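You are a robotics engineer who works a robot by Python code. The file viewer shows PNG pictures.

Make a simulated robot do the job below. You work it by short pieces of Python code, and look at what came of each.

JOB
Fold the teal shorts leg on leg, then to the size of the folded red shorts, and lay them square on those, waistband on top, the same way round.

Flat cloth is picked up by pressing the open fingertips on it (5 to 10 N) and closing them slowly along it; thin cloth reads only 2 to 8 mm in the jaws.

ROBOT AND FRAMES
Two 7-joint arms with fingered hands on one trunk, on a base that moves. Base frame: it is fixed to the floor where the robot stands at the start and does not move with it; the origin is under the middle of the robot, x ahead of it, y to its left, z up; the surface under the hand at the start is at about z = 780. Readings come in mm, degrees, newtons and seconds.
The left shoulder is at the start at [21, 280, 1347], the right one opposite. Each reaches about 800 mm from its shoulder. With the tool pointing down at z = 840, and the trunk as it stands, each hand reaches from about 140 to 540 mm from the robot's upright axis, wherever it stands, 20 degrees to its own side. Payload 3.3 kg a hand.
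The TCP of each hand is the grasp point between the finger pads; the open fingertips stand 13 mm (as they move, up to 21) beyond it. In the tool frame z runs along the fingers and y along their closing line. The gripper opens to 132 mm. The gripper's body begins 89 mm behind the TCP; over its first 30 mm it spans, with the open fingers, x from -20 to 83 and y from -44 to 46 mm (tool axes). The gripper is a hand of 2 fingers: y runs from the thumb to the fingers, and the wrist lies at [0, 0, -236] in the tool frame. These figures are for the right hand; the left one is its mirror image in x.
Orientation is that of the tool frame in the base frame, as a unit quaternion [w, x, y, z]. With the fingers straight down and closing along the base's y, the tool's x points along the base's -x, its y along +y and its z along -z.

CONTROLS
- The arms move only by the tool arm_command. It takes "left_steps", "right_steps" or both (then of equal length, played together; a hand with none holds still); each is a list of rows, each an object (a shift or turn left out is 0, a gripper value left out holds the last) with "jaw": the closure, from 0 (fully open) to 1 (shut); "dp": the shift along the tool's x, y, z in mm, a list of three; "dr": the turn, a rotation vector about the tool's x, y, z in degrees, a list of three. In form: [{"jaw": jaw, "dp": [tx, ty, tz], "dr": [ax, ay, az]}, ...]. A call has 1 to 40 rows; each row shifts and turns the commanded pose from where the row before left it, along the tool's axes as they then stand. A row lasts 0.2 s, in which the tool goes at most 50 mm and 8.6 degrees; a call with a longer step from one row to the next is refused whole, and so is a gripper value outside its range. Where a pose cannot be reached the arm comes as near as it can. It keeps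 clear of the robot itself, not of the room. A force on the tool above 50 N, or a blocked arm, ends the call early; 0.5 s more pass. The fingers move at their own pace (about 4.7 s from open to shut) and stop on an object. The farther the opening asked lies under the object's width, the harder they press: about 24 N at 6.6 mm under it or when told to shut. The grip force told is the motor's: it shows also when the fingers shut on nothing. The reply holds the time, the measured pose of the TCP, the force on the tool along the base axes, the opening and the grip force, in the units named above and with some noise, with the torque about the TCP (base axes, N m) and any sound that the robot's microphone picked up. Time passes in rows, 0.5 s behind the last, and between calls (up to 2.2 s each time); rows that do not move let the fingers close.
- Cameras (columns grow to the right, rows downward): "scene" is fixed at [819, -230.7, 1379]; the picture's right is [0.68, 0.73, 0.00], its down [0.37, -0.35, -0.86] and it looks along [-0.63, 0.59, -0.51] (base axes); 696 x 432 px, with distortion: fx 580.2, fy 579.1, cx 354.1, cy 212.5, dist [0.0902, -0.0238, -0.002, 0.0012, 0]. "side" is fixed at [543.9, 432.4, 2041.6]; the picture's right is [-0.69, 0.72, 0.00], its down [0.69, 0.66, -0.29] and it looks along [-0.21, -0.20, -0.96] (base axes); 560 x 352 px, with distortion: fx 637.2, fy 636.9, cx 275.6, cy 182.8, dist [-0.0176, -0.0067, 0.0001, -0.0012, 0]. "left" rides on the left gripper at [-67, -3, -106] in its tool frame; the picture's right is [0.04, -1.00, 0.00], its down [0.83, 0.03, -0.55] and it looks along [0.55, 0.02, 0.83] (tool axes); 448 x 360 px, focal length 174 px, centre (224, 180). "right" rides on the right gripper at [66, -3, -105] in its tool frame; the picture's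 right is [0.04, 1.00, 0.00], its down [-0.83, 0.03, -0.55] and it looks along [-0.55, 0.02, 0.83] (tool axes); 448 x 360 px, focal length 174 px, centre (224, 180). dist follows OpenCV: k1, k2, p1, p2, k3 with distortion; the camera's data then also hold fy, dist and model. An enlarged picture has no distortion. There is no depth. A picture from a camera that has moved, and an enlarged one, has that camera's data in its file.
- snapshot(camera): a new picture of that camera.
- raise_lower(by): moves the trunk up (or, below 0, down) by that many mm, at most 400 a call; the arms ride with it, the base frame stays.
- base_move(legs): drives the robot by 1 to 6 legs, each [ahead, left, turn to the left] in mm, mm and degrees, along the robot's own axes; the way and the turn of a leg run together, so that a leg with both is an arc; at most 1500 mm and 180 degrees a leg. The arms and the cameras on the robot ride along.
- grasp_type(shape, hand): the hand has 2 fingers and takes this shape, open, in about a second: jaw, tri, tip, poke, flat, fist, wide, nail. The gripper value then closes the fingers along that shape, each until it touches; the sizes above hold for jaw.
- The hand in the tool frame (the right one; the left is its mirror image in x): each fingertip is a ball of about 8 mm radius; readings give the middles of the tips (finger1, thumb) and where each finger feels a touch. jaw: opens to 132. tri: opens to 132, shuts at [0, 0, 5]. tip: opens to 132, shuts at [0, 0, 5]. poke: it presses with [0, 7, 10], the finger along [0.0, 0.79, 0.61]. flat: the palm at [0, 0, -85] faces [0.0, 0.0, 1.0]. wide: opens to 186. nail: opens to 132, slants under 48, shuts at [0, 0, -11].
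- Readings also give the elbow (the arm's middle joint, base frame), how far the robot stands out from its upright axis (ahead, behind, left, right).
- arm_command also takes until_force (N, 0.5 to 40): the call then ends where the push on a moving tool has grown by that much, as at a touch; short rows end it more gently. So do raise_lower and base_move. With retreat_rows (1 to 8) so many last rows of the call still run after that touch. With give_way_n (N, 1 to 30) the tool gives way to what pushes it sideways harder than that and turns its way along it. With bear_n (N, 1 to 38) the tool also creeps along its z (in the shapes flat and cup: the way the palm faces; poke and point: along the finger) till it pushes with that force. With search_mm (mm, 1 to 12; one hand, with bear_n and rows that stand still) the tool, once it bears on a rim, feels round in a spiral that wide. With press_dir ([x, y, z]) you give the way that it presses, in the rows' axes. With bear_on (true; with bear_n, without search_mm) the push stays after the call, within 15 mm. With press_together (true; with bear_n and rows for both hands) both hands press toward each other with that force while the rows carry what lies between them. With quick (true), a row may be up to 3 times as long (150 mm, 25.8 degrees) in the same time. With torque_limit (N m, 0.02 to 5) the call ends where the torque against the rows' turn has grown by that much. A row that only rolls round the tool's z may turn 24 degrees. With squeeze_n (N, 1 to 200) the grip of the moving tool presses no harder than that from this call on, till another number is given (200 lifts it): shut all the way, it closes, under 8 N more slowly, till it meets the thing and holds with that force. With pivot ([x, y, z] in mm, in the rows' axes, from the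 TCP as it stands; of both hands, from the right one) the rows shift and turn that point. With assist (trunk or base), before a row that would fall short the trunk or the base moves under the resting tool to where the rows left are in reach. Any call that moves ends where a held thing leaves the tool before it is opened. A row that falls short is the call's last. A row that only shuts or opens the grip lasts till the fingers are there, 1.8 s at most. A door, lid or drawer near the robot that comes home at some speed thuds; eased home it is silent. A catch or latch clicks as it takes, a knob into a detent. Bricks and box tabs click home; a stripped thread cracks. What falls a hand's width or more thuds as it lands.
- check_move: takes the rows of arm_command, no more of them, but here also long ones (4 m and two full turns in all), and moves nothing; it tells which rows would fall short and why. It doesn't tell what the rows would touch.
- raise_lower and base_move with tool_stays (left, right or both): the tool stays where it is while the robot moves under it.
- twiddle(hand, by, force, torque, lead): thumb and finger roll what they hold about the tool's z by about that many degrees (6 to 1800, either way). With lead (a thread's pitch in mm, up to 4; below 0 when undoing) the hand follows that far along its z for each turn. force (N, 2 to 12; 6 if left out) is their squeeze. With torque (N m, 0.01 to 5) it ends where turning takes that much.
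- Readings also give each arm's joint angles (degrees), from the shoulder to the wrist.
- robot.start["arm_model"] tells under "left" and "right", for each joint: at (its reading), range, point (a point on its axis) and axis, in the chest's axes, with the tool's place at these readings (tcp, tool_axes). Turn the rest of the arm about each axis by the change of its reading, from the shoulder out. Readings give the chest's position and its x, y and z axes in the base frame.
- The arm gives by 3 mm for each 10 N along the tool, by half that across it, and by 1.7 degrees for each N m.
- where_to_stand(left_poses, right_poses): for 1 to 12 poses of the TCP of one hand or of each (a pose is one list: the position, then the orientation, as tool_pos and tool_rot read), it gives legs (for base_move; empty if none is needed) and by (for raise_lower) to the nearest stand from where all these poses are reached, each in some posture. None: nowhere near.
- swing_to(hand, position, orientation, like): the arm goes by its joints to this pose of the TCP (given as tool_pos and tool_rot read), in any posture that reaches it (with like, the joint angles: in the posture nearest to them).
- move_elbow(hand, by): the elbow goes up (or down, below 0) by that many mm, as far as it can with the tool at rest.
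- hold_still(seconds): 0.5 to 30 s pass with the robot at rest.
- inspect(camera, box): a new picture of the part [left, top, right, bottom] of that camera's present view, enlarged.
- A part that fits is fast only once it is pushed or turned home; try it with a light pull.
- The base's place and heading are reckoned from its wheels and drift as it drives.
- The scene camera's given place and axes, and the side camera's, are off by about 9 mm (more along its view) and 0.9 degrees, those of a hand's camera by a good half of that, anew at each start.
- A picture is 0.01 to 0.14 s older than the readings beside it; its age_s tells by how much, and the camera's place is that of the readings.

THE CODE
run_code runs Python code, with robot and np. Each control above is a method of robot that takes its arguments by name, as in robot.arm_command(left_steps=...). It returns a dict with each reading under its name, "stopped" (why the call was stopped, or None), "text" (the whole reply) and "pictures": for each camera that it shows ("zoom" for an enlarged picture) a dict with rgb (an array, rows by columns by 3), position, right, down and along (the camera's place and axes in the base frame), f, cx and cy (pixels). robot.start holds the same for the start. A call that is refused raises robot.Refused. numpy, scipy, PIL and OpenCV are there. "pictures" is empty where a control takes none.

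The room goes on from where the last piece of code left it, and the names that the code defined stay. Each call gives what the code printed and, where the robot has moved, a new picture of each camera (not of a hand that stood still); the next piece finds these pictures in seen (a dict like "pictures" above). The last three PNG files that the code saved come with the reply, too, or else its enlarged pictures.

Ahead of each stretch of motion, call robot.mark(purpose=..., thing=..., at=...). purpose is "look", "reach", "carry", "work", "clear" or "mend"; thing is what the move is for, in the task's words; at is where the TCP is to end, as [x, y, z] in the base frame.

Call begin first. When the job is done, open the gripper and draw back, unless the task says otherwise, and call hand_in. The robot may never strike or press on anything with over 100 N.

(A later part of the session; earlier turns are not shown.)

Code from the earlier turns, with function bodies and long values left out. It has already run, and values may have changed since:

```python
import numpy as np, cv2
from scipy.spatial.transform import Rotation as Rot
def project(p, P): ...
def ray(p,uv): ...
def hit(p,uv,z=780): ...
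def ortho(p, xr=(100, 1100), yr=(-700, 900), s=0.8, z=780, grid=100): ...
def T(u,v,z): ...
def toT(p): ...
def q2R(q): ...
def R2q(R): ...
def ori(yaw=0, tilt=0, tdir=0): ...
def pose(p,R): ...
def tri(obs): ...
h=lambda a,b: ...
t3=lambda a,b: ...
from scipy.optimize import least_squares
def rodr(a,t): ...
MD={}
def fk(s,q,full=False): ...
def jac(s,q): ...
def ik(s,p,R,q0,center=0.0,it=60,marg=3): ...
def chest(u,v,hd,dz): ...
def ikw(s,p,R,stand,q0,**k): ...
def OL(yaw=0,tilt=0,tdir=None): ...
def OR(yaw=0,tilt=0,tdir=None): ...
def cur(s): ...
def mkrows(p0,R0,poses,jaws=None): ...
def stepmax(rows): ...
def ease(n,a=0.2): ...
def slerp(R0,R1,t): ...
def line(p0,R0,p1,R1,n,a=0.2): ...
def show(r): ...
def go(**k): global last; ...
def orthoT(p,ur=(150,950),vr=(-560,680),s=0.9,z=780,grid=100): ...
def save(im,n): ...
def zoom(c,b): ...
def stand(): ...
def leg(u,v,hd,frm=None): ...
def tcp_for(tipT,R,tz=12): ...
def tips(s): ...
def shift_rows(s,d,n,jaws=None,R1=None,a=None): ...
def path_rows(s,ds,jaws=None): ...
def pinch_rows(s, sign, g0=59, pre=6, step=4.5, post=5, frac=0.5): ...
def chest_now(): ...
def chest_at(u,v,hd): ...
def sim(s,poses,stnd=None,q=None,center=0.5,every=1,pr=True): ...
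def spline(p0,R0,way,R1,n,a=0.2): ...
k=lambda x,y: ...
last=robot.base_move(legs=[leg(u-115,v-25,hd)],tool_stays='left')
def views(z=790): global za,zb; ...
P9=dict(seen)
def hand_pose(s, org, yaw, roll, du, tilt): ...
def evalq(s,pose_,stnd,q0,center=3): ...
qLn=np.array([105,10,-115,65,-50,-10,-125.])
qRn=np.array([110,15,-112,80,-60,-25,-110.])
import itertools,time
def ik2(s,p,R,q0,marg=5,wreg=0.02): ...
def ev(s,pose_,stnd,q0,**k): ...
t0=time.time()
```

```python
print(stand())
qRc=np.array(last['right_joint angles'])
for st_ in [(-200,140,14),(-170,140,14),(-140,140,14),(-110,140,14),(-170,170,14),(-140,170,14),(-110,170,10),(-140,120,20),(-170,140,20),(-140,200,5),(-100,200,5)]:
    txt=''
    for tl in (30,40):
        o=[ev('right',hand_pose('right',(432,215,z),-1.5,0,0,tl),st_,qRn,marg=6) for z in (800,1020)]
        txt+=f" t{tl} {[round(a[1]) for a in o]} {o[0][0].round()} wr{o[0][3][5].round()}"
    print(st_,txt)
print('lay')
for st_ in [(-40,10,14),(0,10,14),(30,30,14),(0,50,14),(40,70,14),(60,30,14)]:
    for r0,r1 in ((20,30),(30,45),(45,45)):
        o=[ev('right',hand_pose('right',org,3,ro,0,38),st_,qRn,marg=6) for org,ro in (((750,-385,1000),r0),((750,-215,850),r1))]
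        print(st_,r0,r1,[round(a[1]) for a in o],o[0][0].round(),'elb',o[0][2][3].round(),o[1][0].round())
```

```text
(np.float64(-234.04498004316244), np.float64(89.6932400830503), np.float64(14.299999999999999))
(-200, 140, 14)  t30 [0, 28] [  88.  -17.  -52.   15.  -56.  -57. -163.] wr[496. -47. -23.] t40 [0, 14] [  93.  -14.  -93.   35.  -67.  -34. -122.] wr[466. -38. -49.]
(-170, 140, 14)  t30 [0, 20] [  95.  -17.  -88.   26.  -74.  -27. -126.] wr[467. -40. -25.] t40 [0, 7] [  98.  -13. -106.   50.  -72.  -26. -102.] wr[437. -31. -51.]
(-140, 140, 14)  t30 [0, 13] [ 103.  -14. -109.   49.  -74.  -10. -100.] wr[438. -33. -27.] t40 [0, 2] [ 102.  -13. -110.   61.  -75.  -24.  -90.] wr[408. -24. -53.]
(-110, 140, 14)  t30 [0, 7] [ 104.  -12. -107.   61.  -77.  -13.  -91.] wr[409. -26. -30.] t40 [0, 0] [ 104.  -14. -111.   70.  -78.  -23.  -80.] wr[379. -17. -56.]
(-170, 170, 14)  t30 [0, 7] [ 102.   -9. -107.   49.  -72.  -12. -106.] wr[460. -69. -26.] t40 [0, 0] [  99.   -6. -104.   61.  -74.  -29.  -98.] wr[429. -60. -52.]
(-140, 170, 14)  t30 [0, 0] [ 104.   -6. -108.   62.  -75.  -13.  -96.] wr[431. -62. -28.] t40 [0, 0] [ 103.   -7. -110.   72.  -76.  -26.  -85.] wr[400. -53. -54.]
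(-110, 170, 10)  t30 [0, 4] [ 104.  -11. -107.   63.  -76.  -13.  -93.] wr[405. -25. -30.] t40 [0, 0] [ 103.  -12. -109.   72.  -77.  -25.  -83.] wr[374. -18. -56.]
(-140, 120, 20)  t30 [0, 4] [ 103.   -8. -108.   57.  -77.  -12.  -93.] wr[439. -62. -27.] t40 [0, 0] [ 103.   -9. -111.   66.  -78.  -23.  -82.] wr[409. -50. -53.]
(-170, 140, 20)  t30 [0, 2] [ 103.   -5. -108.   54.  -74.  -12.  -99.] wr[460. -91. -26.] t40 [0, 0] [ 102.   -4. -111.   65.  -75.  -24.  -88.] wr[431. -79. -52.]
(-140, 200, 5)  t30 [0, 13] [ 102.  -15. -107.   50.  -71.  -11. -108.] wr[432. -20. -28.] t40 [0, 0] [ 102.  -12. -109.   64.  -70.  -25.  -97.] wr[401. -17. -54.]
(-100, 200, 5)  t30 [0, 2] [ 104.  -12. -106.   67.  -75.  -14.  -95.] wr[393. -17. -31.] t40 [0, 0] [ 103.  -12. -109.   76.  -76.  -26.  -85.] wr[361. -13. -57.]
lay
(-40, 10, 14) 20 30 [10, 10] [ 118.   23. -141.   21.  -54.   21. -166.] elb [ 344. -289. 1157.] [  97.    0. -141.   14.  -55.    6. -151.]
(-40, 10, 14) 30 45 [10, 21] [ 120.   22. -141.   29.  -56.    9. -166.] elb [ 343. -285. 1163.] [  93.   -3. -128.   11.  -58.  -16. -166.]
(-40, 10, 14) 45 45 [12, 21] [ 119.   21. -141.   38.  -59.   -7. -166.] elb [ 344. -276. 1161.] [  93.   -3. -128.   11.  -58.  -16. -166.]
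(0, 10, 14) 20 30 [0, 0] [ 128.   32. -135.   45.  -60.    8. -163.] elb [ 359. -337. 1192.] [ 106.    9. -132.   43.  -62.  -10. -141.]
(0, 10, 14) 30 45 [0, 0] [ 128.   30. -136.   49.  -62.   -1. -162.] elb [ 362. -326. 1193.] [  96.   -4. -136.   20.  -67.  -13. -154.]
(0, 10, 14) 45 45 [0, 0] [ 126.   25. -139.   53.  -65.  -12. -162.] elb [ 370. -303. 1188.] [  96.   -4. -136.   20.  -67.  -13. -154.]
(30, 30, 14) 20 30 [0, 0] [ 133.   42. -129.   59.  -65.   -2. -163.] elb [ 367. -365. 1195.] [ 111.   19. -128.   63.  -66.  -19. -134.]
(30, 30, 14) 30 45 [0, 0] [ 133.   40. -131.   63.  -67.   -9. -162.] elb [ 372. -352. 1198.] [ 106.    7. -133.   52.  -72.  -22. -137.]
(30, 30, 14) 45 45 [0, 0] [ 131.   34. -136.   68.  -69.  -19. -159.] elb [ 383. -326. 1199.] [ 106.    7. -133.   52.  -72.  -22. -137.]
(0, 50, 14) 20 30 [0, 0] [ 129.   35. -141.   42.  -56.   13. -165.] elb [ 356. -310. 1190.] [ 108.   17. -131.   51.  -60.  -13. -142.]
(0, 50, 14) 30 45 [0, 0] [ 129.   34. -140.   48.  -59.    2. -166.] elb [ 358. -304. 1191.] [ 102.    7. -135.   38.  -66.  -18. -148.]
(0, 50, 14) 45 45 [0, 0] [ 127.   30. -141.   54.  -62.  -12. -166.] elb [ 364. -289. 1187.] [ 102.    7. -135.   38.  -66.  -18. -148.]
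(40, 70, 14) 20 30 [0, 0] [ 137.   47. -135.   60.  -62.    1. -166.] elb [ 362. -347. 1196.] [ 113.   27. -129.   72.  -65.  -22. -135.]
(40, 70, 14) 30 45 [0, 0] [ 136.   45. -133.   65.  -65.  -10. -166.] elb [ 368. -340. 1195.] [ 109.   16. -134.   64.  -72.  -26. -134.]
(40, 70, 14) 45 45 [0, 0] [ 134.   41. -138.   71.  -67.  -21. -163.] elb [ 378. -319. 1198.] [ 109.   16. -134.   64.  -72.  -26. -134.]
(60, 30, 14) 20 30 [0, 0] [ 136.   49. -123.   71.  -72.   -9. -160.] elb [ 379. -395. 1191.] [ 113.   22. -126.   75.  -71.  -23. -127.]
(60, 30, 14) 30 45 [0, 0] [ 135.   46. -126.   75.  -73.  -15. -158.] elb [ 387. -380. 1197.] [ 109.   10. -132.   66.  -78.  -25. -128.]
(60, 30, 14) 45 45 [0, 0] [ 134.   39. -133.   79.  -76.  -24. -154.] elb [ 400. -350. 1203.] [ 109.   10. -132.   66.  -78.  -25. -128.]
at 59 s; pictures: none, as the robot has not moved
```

```python
save(orthoT(P9['left'],(200,950),(100,720),1.2,782,50),'a')
save(orthoT(P9['right'],(200,950),(-450,560),1.2,797,50),'b')
for st_ in [(-110,115,17),(-120,120,17),(-100,115,18),(-110,105,20),(-90,120,15)]:
    o=[ev('right',hand_pose('right',(432,215,z),-1.5,0,0,38),st_,qRn,marg=5) for z in (800,900,1020)]
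    c,A=chest_at(*st_); c0,A0=chest_now(); el=toT(c+A@A0.T@(np.array(last['left_elbow'])-c0))
    print(st_,[round(a[1]) for a in o],o[0][0].round(),o[0][3][5].round(),'left elbow',el.round())
```

```text
(-110, 115, 17) [0, 0, 2] [ 103.  -15. -110.   64.  -79.  -21.  -81.] [390. -16. -50.] left elbow [  82.  552. 1138.]
(-120, 120, 17) [0, 0, 1] [ 102.  -13. -109.   63.  -79.  -22.  -84.] [398. -23. -49.] left elbow [  72.  557. 1138.]
(-100, 115, 18) [0, 0, 0] [ 105.  -14. -113.   70.  -79.  -18.  -76.] [380. -20. -51.] left elbow [  85.  555. 1138.]
(-110, 105, 20) [0, 0, 0] [ 105.  -13. -113.   67.  -79.  -18.  -77.] [392. -28. -50.] left elbow [  59.  551. 1138.]
(-90, 120, 15) [0, 0, 3] [ 105.  -17. -112.   68.  -79.  -19.  -77.] [370.  -1. -51.] left elbow [ 117.  550. 1138.]
at 59 s; pictures: a.png, b.png
```

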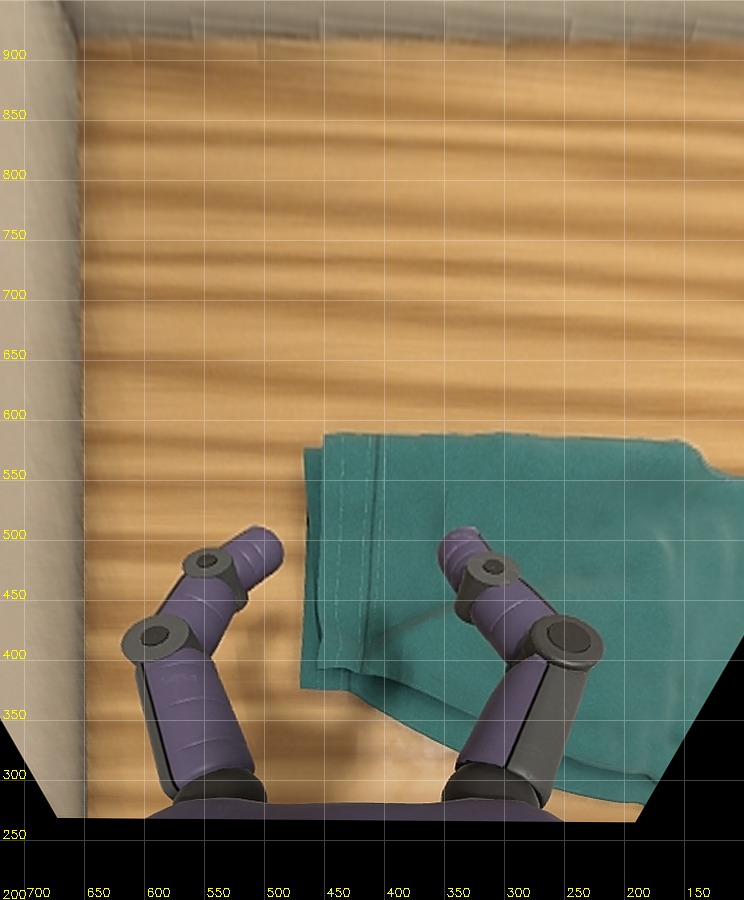

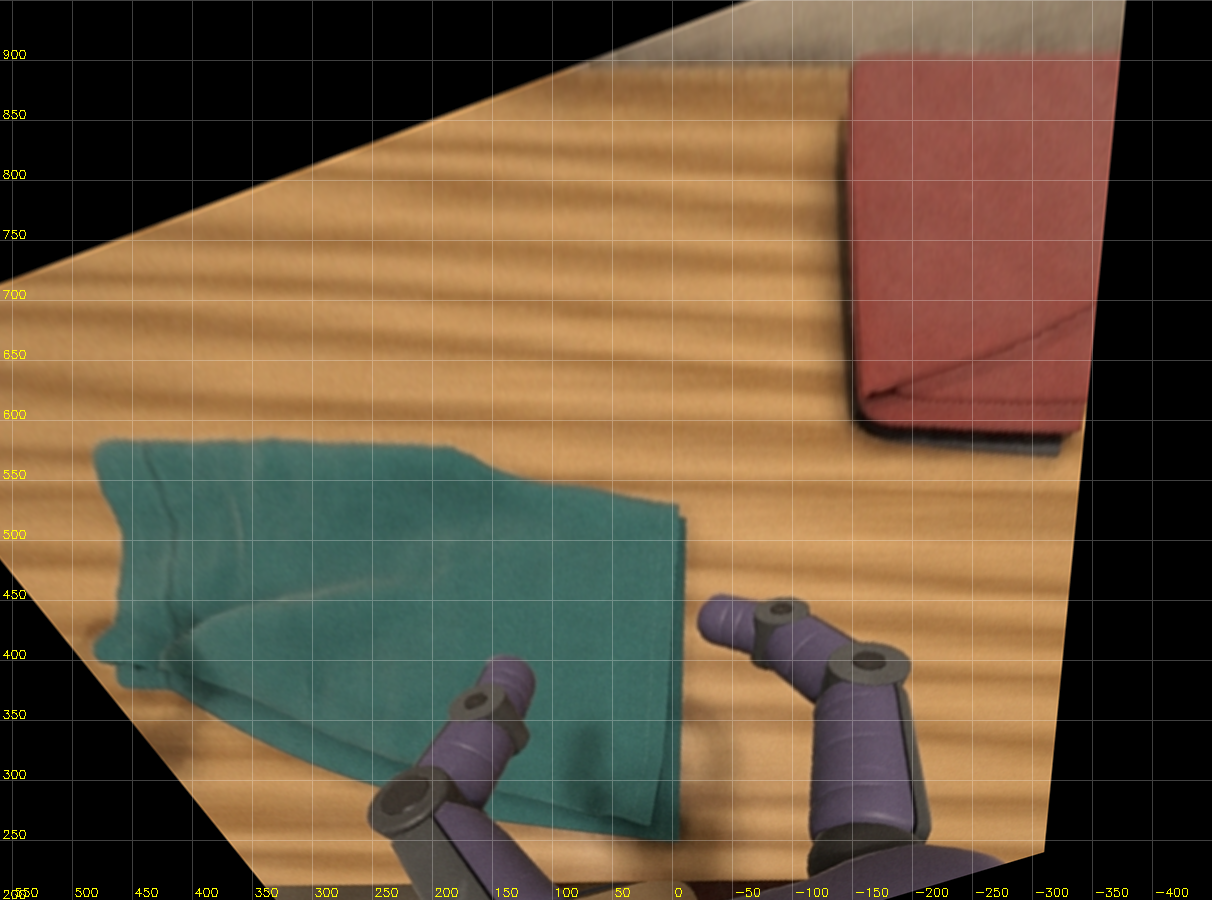

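```python
S3=(-105,115,18)
def to_now(p,R,stnd):
    c,A=chest_at(*stnd); c0,A0=chest_now(); return c0+A0@A.T@(p-c),A0@A.T@R
hov=hand_pose('right',(415,217,900),-1.3,0,0,38)
pr,Rr=to_now(*hov,S3)
n=13
bR=line(*cur('right'),pr,Rr,n); pl,Rl=cur('left')
bL=line(pl,Rl,T(462,395,960),OL(5,62),n)
sim('left',bL,every=20);sim('right',bR,every=20)
jw=[0.55-0.47*(i+1)/n for i in range(n)]
rl=mkrows(pl,Rl,bL);rr=mkrows(*cur('right'),bR,jw)
t=robot.check_move(left_steps=rl,right_steps=rr)['text'];print(t)
if 'short' not in t:
    robot.mark(purpose='reach',thing='middle of the teal shorts',at=[float(a) for a in T(433,217,800)])
    r=go(left_steps=rl,right_steps=rr)
    c,A=chest_at(*S3); c0,A0=chest_now(); el=toT(c+A@A0.T@(np.array(last['left_elbow'])-c0)); print('elbow then',el)
    if el[1]<540:
        last=robot.base_move(legs=[leg(*S3)]); show(last)
```

```text
left 0 [415. 414. 926.] [ 111.   21. -118.   74.  -27.  -19. -141.] err 0 0 elb [ -18.  513. 1135.] wr [ 210.  414. 1044.]
  left 12 [462. 395. 960.] [ 108.    8. -112.   54.  -33.  -16. -142.] err 0 0 elb [  10.  454. 1128.] wr [ 254.  377. 1071.]
  right 0 [333.  33. 958.] [ 135.   24. -118.  119.  -64.  -25.  -88.] err 0 0 elb [ 112. -213. 1235.] wr [ 155.  -17. 1105.]
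  right 12 [291. 158. 900.] [ 125.  -15. -115.   76.  -78.   -0.  -72.] err 0 0 elb [  87.  -18. 1194.] wr [ 147.  171. 1086.]
every row is in reach
left fingertips at the last pose, as now bent (base frame): [[368.0, 517.0, 957.0], [389.0, 445.0, 958.0]]
right fingertips at the last pose, as now bent (base frame): [[260.0, 177.0, 896.0], [252.0, 252.0, 896.0]]
stopped None t 62.2
left T [462.5 395.6 960.1] F [0.7, 0.1, 0.1] gap 57.6 gf 0.0 q [110.8, 7.7, -115.9, 55.4, -32.7, -15.8, -137.4] elbowT [   7.  454. 1136.]
right T [290.6 159.2 899.6] F [-0.2, -0.5, 0.1] gap 121.2 gf 0.1 q [124.6, -14.4, -113.0, 77.5, -79.7, -1.0, -71.5] elbowT [  86.  -19. 1195.]
stand [-234.    89.7] 14.3 chest z 1066.6 out [770.0, 290.0, 370.0, 340.0]
elbow then [ 112.46445888  493.9141227  1135.98531064]
stopped None t 64.3
left T [570.8 462.7 959.4] F [0.7, 0.0, 0.1] gap 57.6 gf 0.1 q [110.7, 7.5, -115.9, 55.3, -32.7, -15.8, -137.3] elbowT [ 113.  492. 1136.]
right T [413.6 217.  899.5] F [-0.1, -0.4, 0.2] gap 121.2 gf 0.1 q [124.6, -14.4, -113.0, 77.4, -79.7, -0.9, -71.5] elbowT [ 220.   27. 1195.]
stand [-100.9  114.1] 17.9 chest z 1066.6 out [770.0, 300.0, 370.0, 340.0]
at 64 s; pictures: scene, right, left, side
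```

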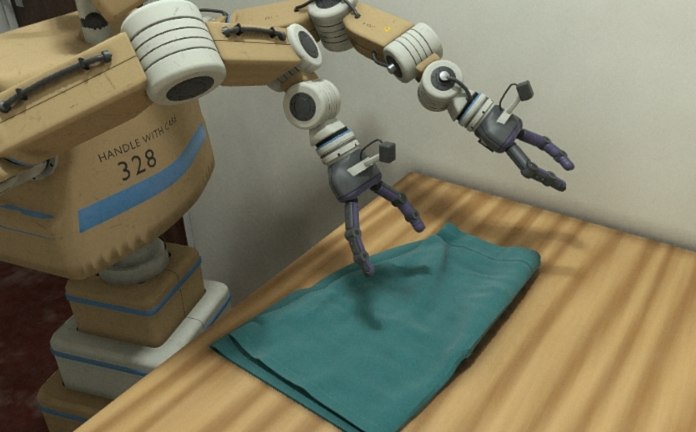

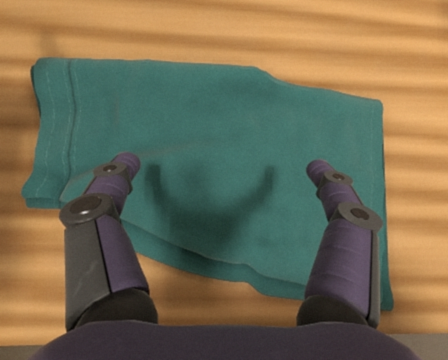

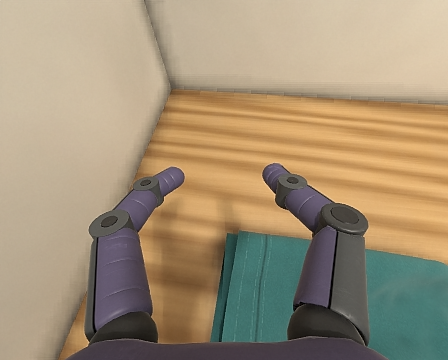

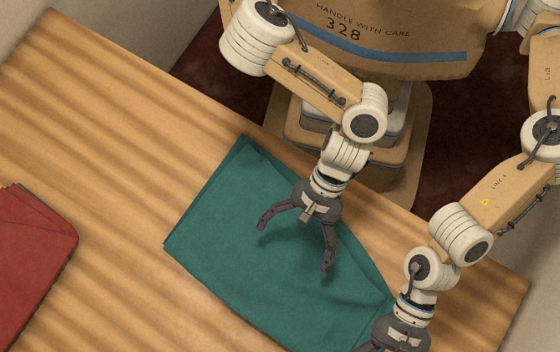

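```python
P10=dict(seen)
save(orthoT(P10['right'],(200,620),(-80,540),2,797,50),'a')
print('hem bottom corner',toT(hit(P10['right'],(394,308),786)).round(),'waist bottom corner',toT(hit(P10['right'],(26,207),786)).round())
```

```text
hem bottom corner [251. -13. 786.] waist bottom corner [382. 473. 786.]
at 64 s; pictures: a.png
```

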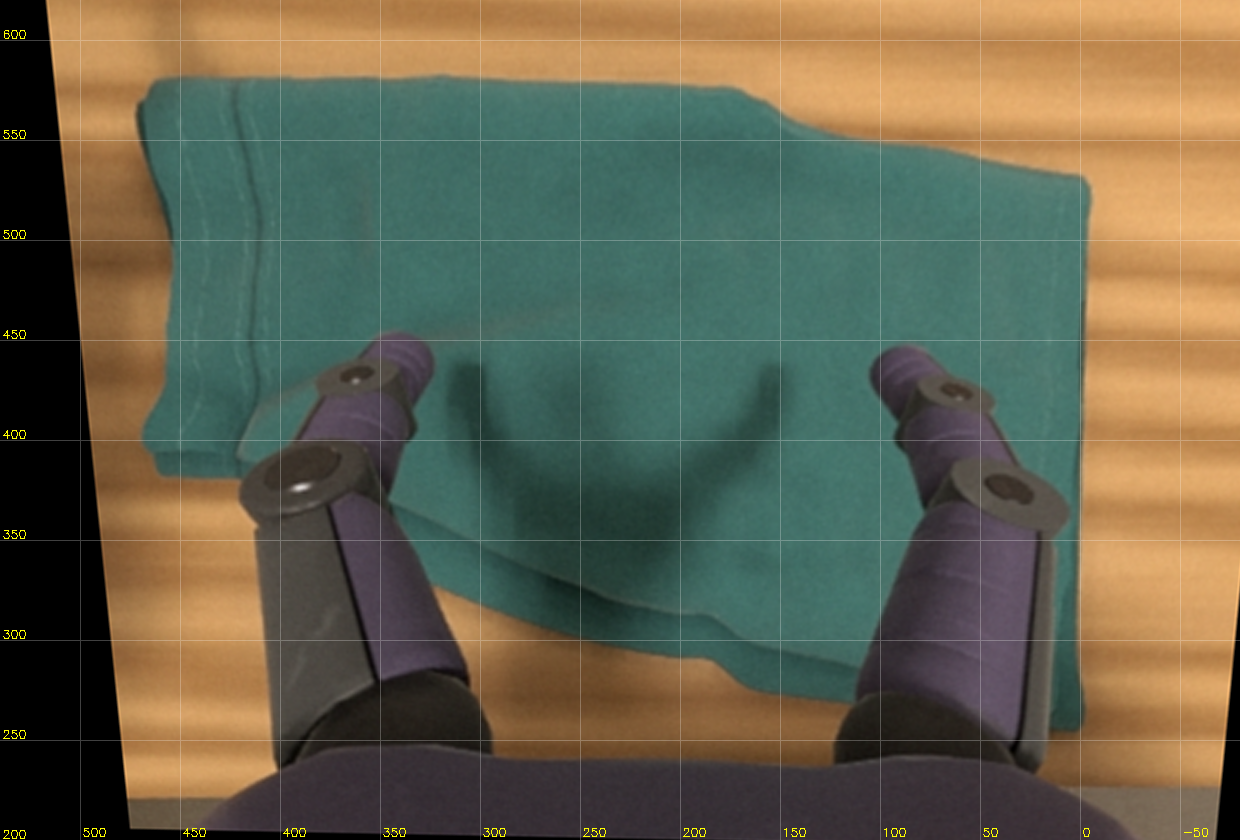

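```python
p0,R0=cur('right'); R1=OR(-1.3,38)
ps=line(p0,R0,T(433,217,816),R1,8,0.25)
r=go(right_steps=mkrows(p0,R0,ps))
p0,R0=cur('right')
r=go(right_steps=mkrows(p0,R0,[(T(433,217,816-3*i),R1) for i in range(1,10)]),until_force=4)
print(tips('right'),r['right_fingertips'])
```

```text
stopped None t 66.3
left T [570.3 462.5 959.8] F [0.5, 0.0, 0.3] gap 57.6 gf 0.0 q [110.7, 7.5, -115.9, 55.4, -32.7, -15.9, -137.3] elbowT [ 112.  492. 1136.]
right T [432.5 217.1 816.4] F [-0.1, -0.1, 0.4] gap 121.2 gf 0.0 q [114.2, -16.5, -122.1, 73.5, -71.7, -7.6, -70.6] elbowT [ 235.   40. 1145.]
stand [-101.1  114.1] 17.9 chest z 1067.1 out [770.0, 300.0, 370.0, 340.0]
stopped stopped in row 9 (right hand): the force on the tool changed by as much as was asked; the commanded pose now lies on the row's line, as far along as the tool got t 68.6
left T [570.3 462.4 959.6] F [0.4, 0.2, 0.2] gap 57.6 gf 0.1 q [110.6, 7.5, -115.9, 55.3, -32.7, -15.8, -137.3] elbowT [ 113.  492. 1136.]
right T [434.1 216.9 796.1] F [-0.6, -0.1, 1.7] gap 121.2 gf 0.1 q [111.5, -16.3, -123.6, 73.0, -69.7, -9.5, -70.8] elbowT [ 239.   40. 1132.]
stand [-101.1  114.1] 17.9 chest z 1067.1 out [770.0, 300.0, 370.0, 340.0]
[[435.8 148.3 792.8]
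 [438.4 285.7 792.5]] [[0.3, 68.6, 4.4], [0.2, -68.8, 4.8]]
at 69 s; pictures: scene, right, side
```

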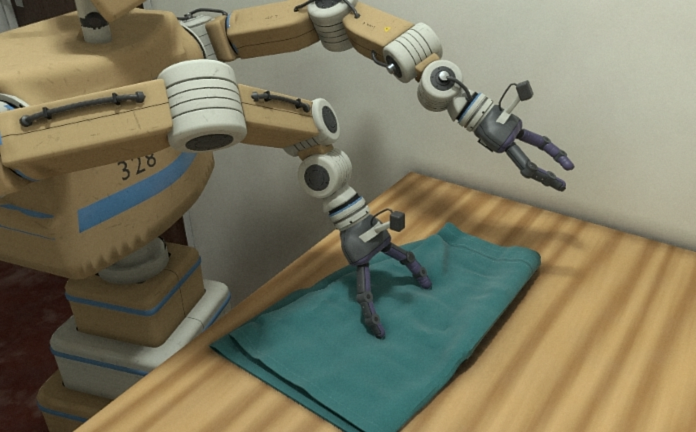

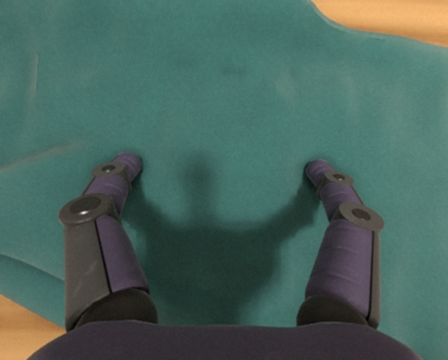

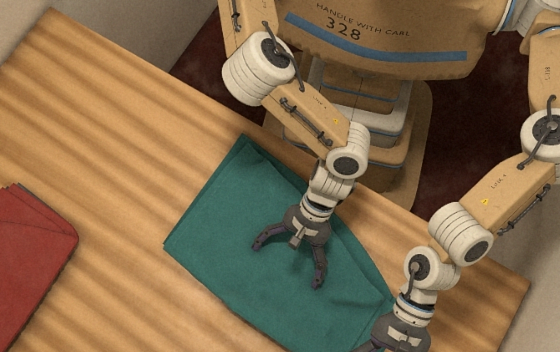

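```python
p0,R0=cur('right'); pd=[float(a) for a in R0.T@np.array([0,0,-1.])]
robot.mark(purpose='work',thing='teal shorts (pinch the cross fold)',at=[float(a) for a in p0])
rows=pinch_rows('right',0,g0=121,pre=5,step=4.5,post=5)
print(len(rows))
r=go(right_steps=rows,bear_n=8,press_dir=pd)
print(tips('right'),r['right_fingertips'])
views(795)
```

```text
36
stopped None t 84.2
left T [570.2 462.7 959.8] F [0.5, -0.1, 0.0] gap 57.6 gf 0.1 q [110.6, 7.5, -115.9, 55.1, -32.6, -15.7, -137.4] elbowT [ 113.  492. 1136.]
right T [433.8 217.9 794.3] F [0.5, 1.1, 6.7] gap 18.0 gf 24.4 q [111.1, -16.3, -123.6, 73.0, -69.6, -10.3, -70.3] elbowT [ 239.   41. 1130.]
stand [-101.1  114.1] 17.9 chest z 1067.2 out [770.0, 300.0, 370.0, 340.0]
[[434.7 207.  793.3]
 [436.5 230.9 792.1]] [[0.4, 10.9, 1.4], [0.5, -13.0, 3.4]]
at 85 s; pictures: scene, right, side, a.png, b.png
```

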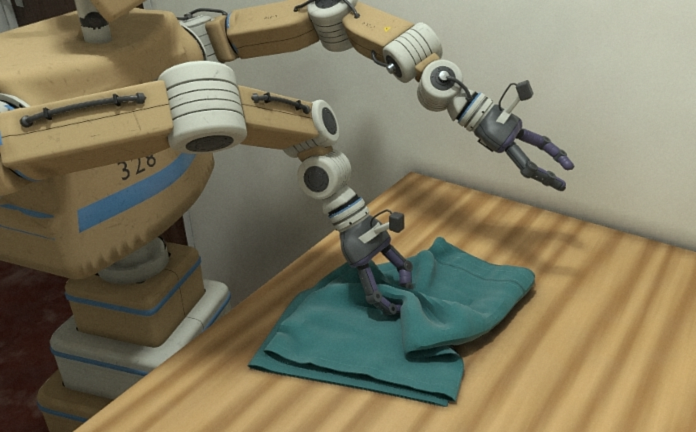

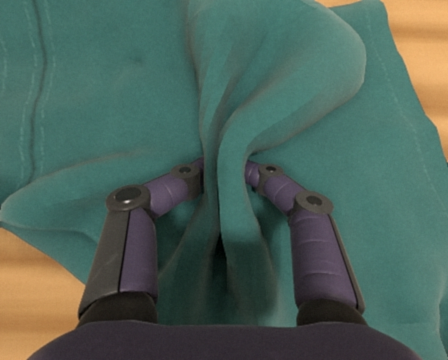

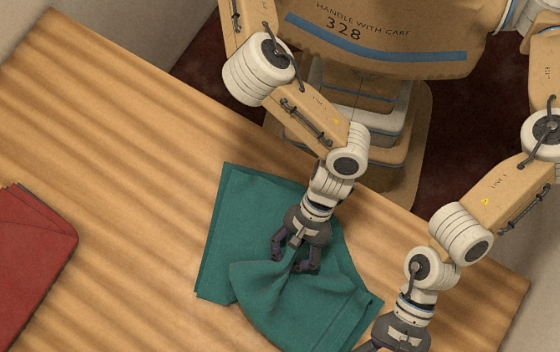

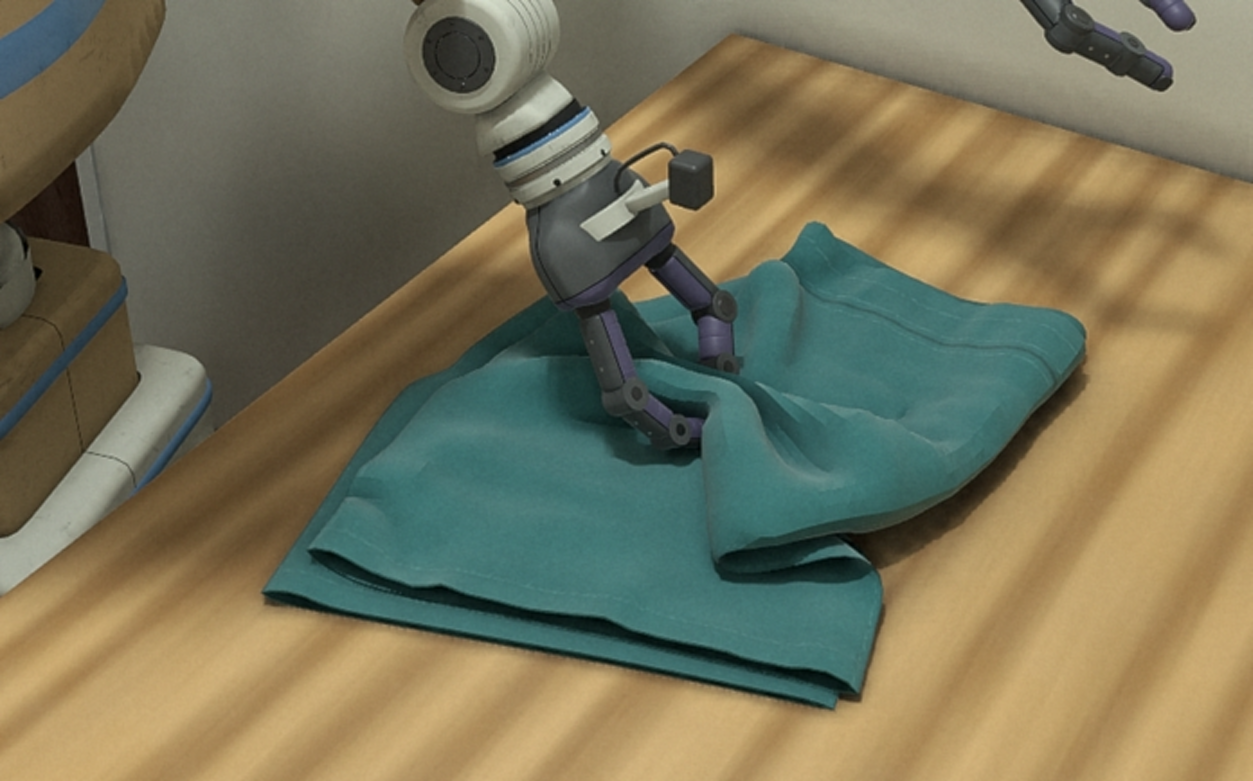

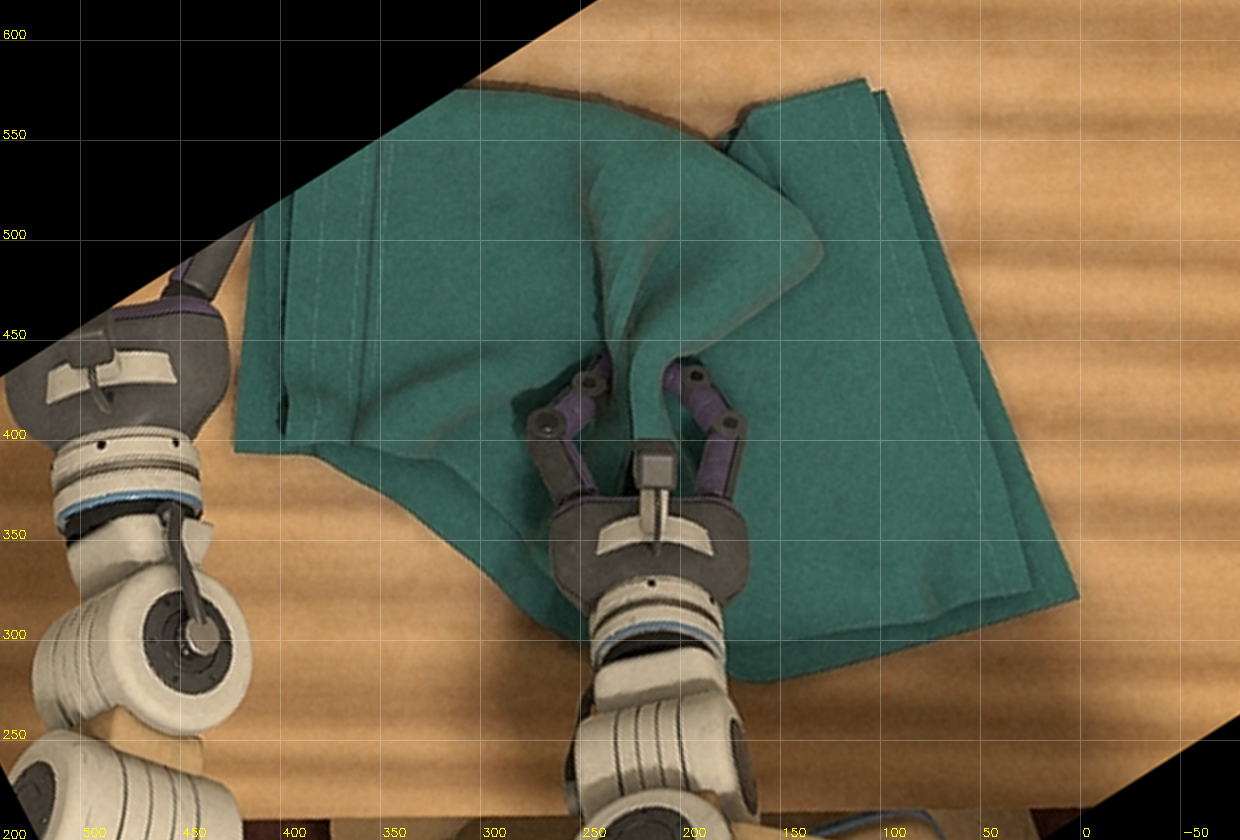

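```python
p0,R0=cur('right')
ps=line(p0,R0,T(436,212,1035),OR(-1.3,38),20,0.25)
rr=mkrows(p0,R0,ps); t=robot.check_move(right_steps=rr)['text'];print(t)
if 'short' not in t:
    robot.mark(purpose='work',thing='teal shorts (fold in half by lifting)',at=[float(a) for a in ps[-1][0]])
    r=go(right_steps=rr)
    za=zoom('scene',[220,60,560,400]); save(cv2.resize(za['rgb'],None,fx=1.8,fy=1.8,interpolation=cv2.INTER_CUBIC),'a')
    zb=zoom('side',[190,150,410,352]); save(cv2.resize(zb['rgb'],None,fx=2,fy=2,interpolation=cv2.INTER_CUBIC),'b')
```

```text
right hand would fall short: row 18, 19, 20 (row 18: the arm would meet the robot's body; short by 7.0 mm and 0.0 degrees; the last pose is in reach with the trunk moved by 100.0 mm; with assist the robot looks for a place from which the rows are in reach)
right fingertips at the last pose, as now bent (base frame): [[389.0, 284.0, 1032.0], [385.0, 308.0, 1031.0]]
at 85 s; pictures: scene, side
```

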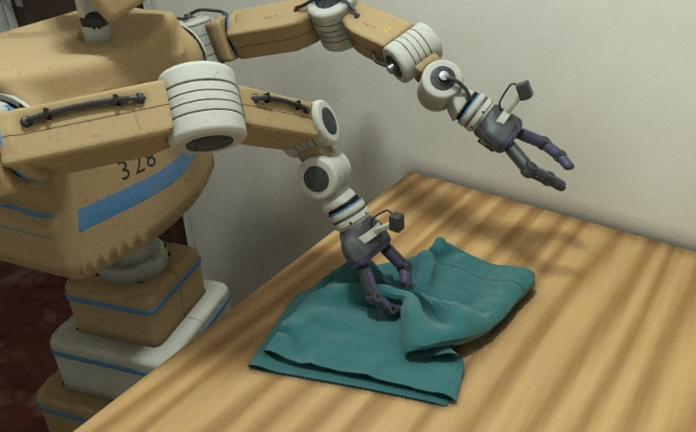

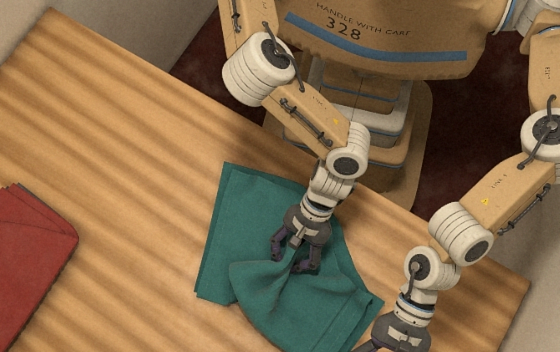

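```python
ps=spline(p0,R0,[(436,215,880),(440,200,965),(450,165,1040)],OR(-1.3,38),21,0.25)
rr=mkrows(p0,R0,ps); t=robot.check_move(right_steps=rr)['text'];print(t)
if 'short' not in t:
    robot.mark(purpose='work',thing='teal shorts (fold in half by lifting)',at=[float(a) for a in ps[-1][0]])
    r=go(right_steps=rr)
    za=zoom('scene',[220,60,560,420]); save(cv2.resize(za['rgb'],None,fx=1.8,fy=1.8,interpolation=cv2.INTER_CUBIC),'a')
    zb=zoom('side',[150,130,400,352]); save(cv2.resize(zb['rgb'],None,fx=2,fy=2,interpolation=cv2.INTER_CUBIC),'b')
```

```text
every row is in reach
right fingertips at the last pose, as now bent (base frame): [[412.0, 241.0, 1036.0], [408.0, 265.0, 1035.0]]
stopped None t 89.4
left T [570.5 462.  959.8] F [0.6, 0.1, 0.1] gap 57.6 gf 0.1 q [110.7, 7.5, -115.9, 55.4, -32.7, -15.9, -137.3] elbowT [ 112.  492. 1136.]
right T [ 451.4  164.9 1037.7] F [-0.2, -0.1, -2.5] gap 17.4 gf 24.3 q [145.6, -7.0, -122.6, 74.6, -72.2, 21.3, -85.8] elbowT [ 182.  -25. 1280.]
stand [-101.1  114.1] 17.9 chest z 1067.0 out [770.0, 300.0, 370.0, 340.0]
at 90 s; pictures: scene, right, side, a.png, b.png
```

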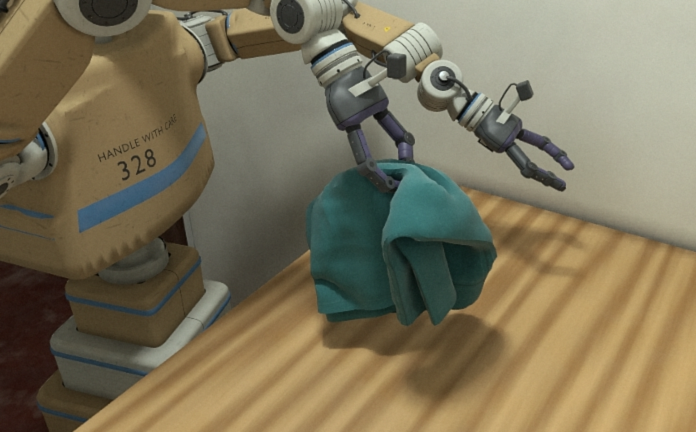

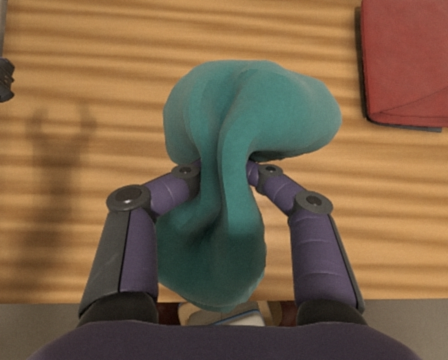

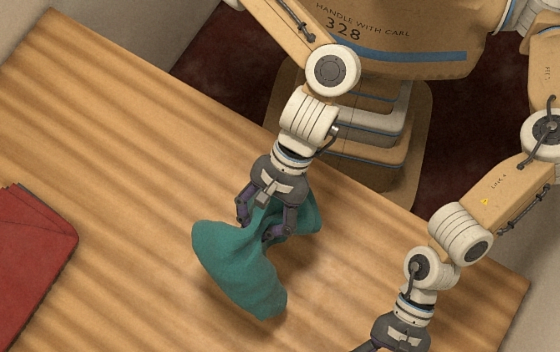

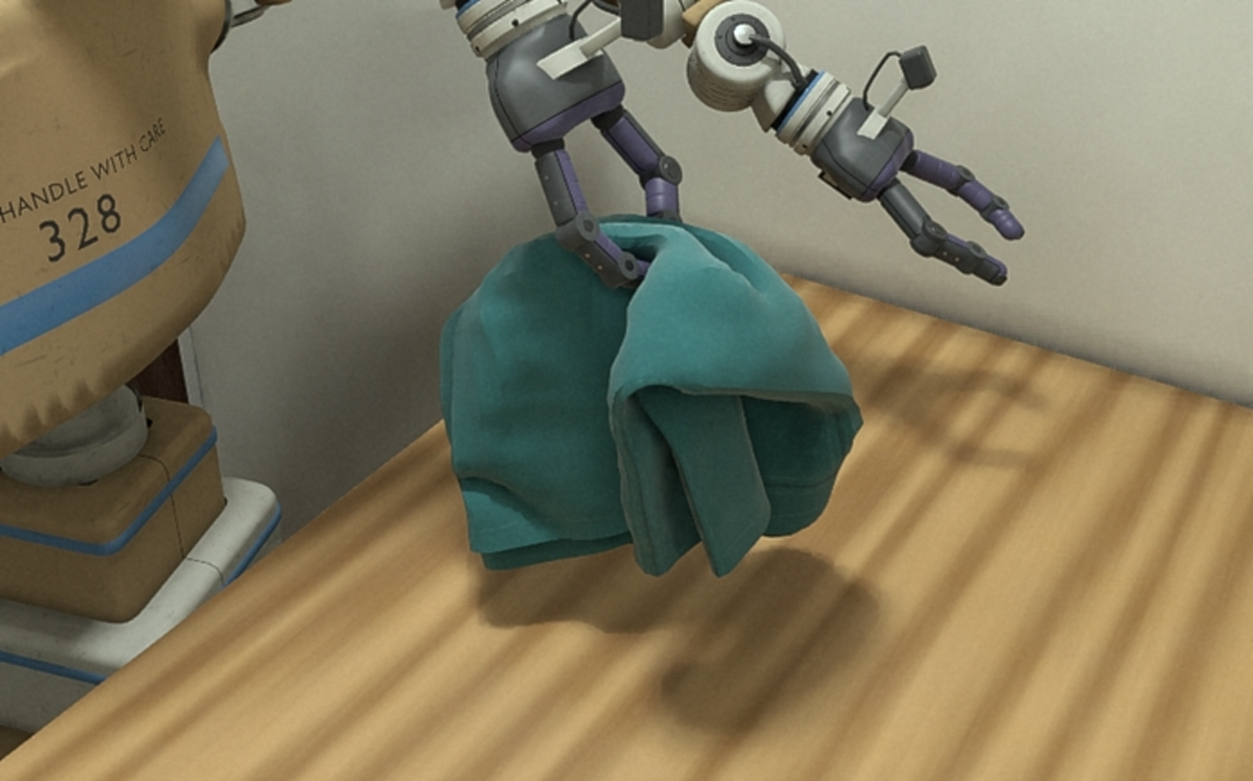

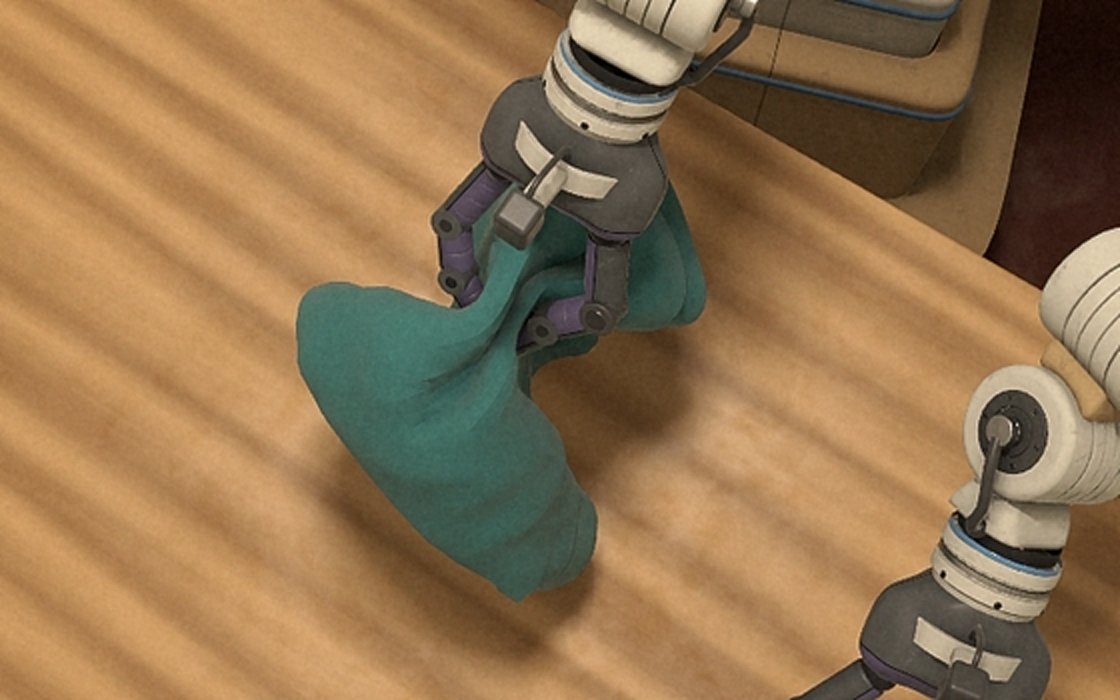

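```python
P11=dict(seen); P11['left']=robot.snapshot(camera='left')['pictures']['left']
save(cv2.resize(P11['left']['rgb'],None,fx=2,fy=2,interpolation=cv2.INTER_CUBIC),'a')
for nm,uv in [('hem outer top',(470,550)),('hem outer low',(487,568)),('hem inner top',(655,575)),('hem inner low',(722,576)),('waist mid',(800,532)),('waist far',(858,430))]:
    print(nm,[toT(hit(za,k(*uv),z)).round() for z in (830,860,890)])
print('shadow',[toT(hit(za,k(*uv),780)).round() for uv in [(480,600),(665,675),(735,732),(878,600)]])
print(tri([(za,k(858,430)),(zb,h(518,598))]))
```

```text
hem outer top [array([340., 106., 830.]), array([363.,  79., 860.]), array([386.,  52., 890.])]
hem outer low [array([360.,  99., 830.]), array([382.,  72., 860.]), array([403.,  45., 890.])]
hem inner top [array([452., 156., 830.]), array([469., 126., 860.]), array([486.,  96., 890.])]
hem inner low [array([488., 180., 830.]), array([503., 149., 860.]), array([517., 117., 890.])]
waist mid [array([510., 249., 830.]), array([523., 214., 860.]), array([537., 179., 890.])]
waist far [array([493., 383., 830.]), array([507., 340., 860.]), array([522., 298., 890.])]
shadow [array([340., 115., 780.]), array([479., 128., 780.]), array([537., 113., 780.]), array([562., 272., 780.])]
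(array([488.8, 350.1, 929.1]), array([8.8, 8.8]))
at 92 s; pictures: a.png
```

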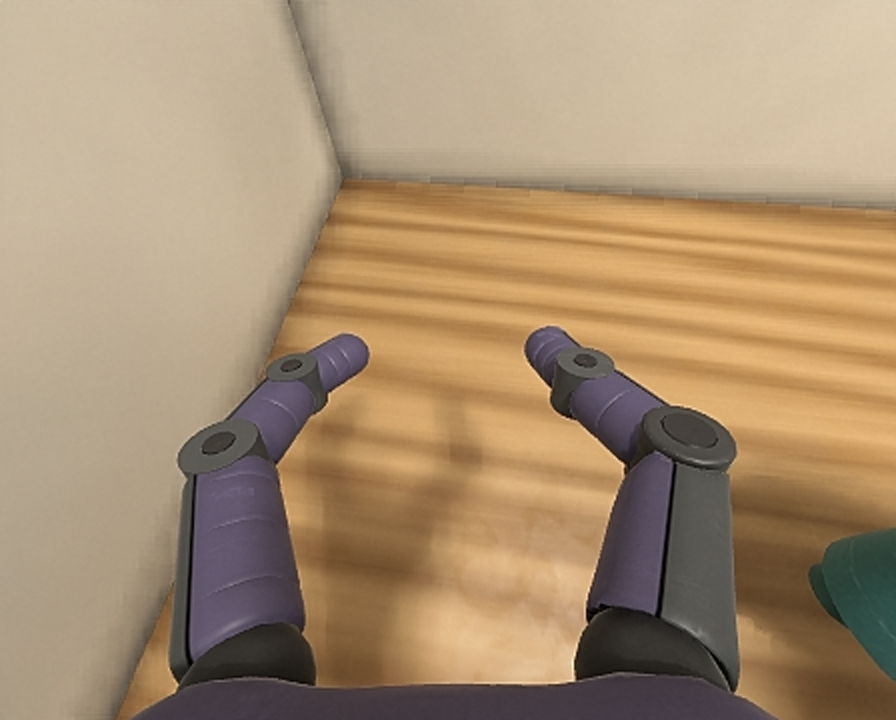

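```python
robot.mark(purpose='mend',thing='teal shorts (lay the strip out flat again)',at=[float(a) for a in T(432,150,815)])
p0,R0=cur('right')
ps=spline(p0,R0,[(442,130,1012),(437,140,988),(434,175,966),(432,210,945)],OR(-1.3,38),16,0.2)
rr=mkrows(p0,R0,ps); t=robot.check_move(right_steps=rr)['text'];print(t)
def views2():
    global za,zb
    za=zoom('scene',[190,120,560,432]); save(cv2.resize(za['rgb'],None,fx=1.8,fy=1.8,interpolation=cv2.INTER_CUBIC),'a')
    zb=zoom('side',[130,110,430,352]); save(orthoT(zb,(200,640),(-140,520),1.8,790,50),'b')
if 'short' not in t:
    r=go(right_steps=rr); views2()
```

```text
every row is in reach
right fingertips at the last pose, as now bent (base frame): [[385.0, 281.0, 943.0], [381.0, 305.0, 942.0]]
stopped None t 95.3
left T [570.4 462.3 959.7] F [0.7, 0.1, 0.0] gap 57.6 gf 0.0 q [110.7, 7.5, -115.9, 55.3, -32.7, -15.9, -137.3] elbowT [ 112.  492. 1136.]
right T [432.3 209.9 944.4] F [-0.3, -0.3, -1.2] gap 17.7 gf 23.6 q [135.0, -14.6, -121.9, 77.0, -70.5, 10.9, -73.6] elbowT [ 197.   19. 1234.]
stand [-101.1  114.1] 17.9 chest z 1067.1 out [770.0, 300.0, 370.0, 340.0]
at 95 s; pictures: scene, right, side, a.png, b.png
```

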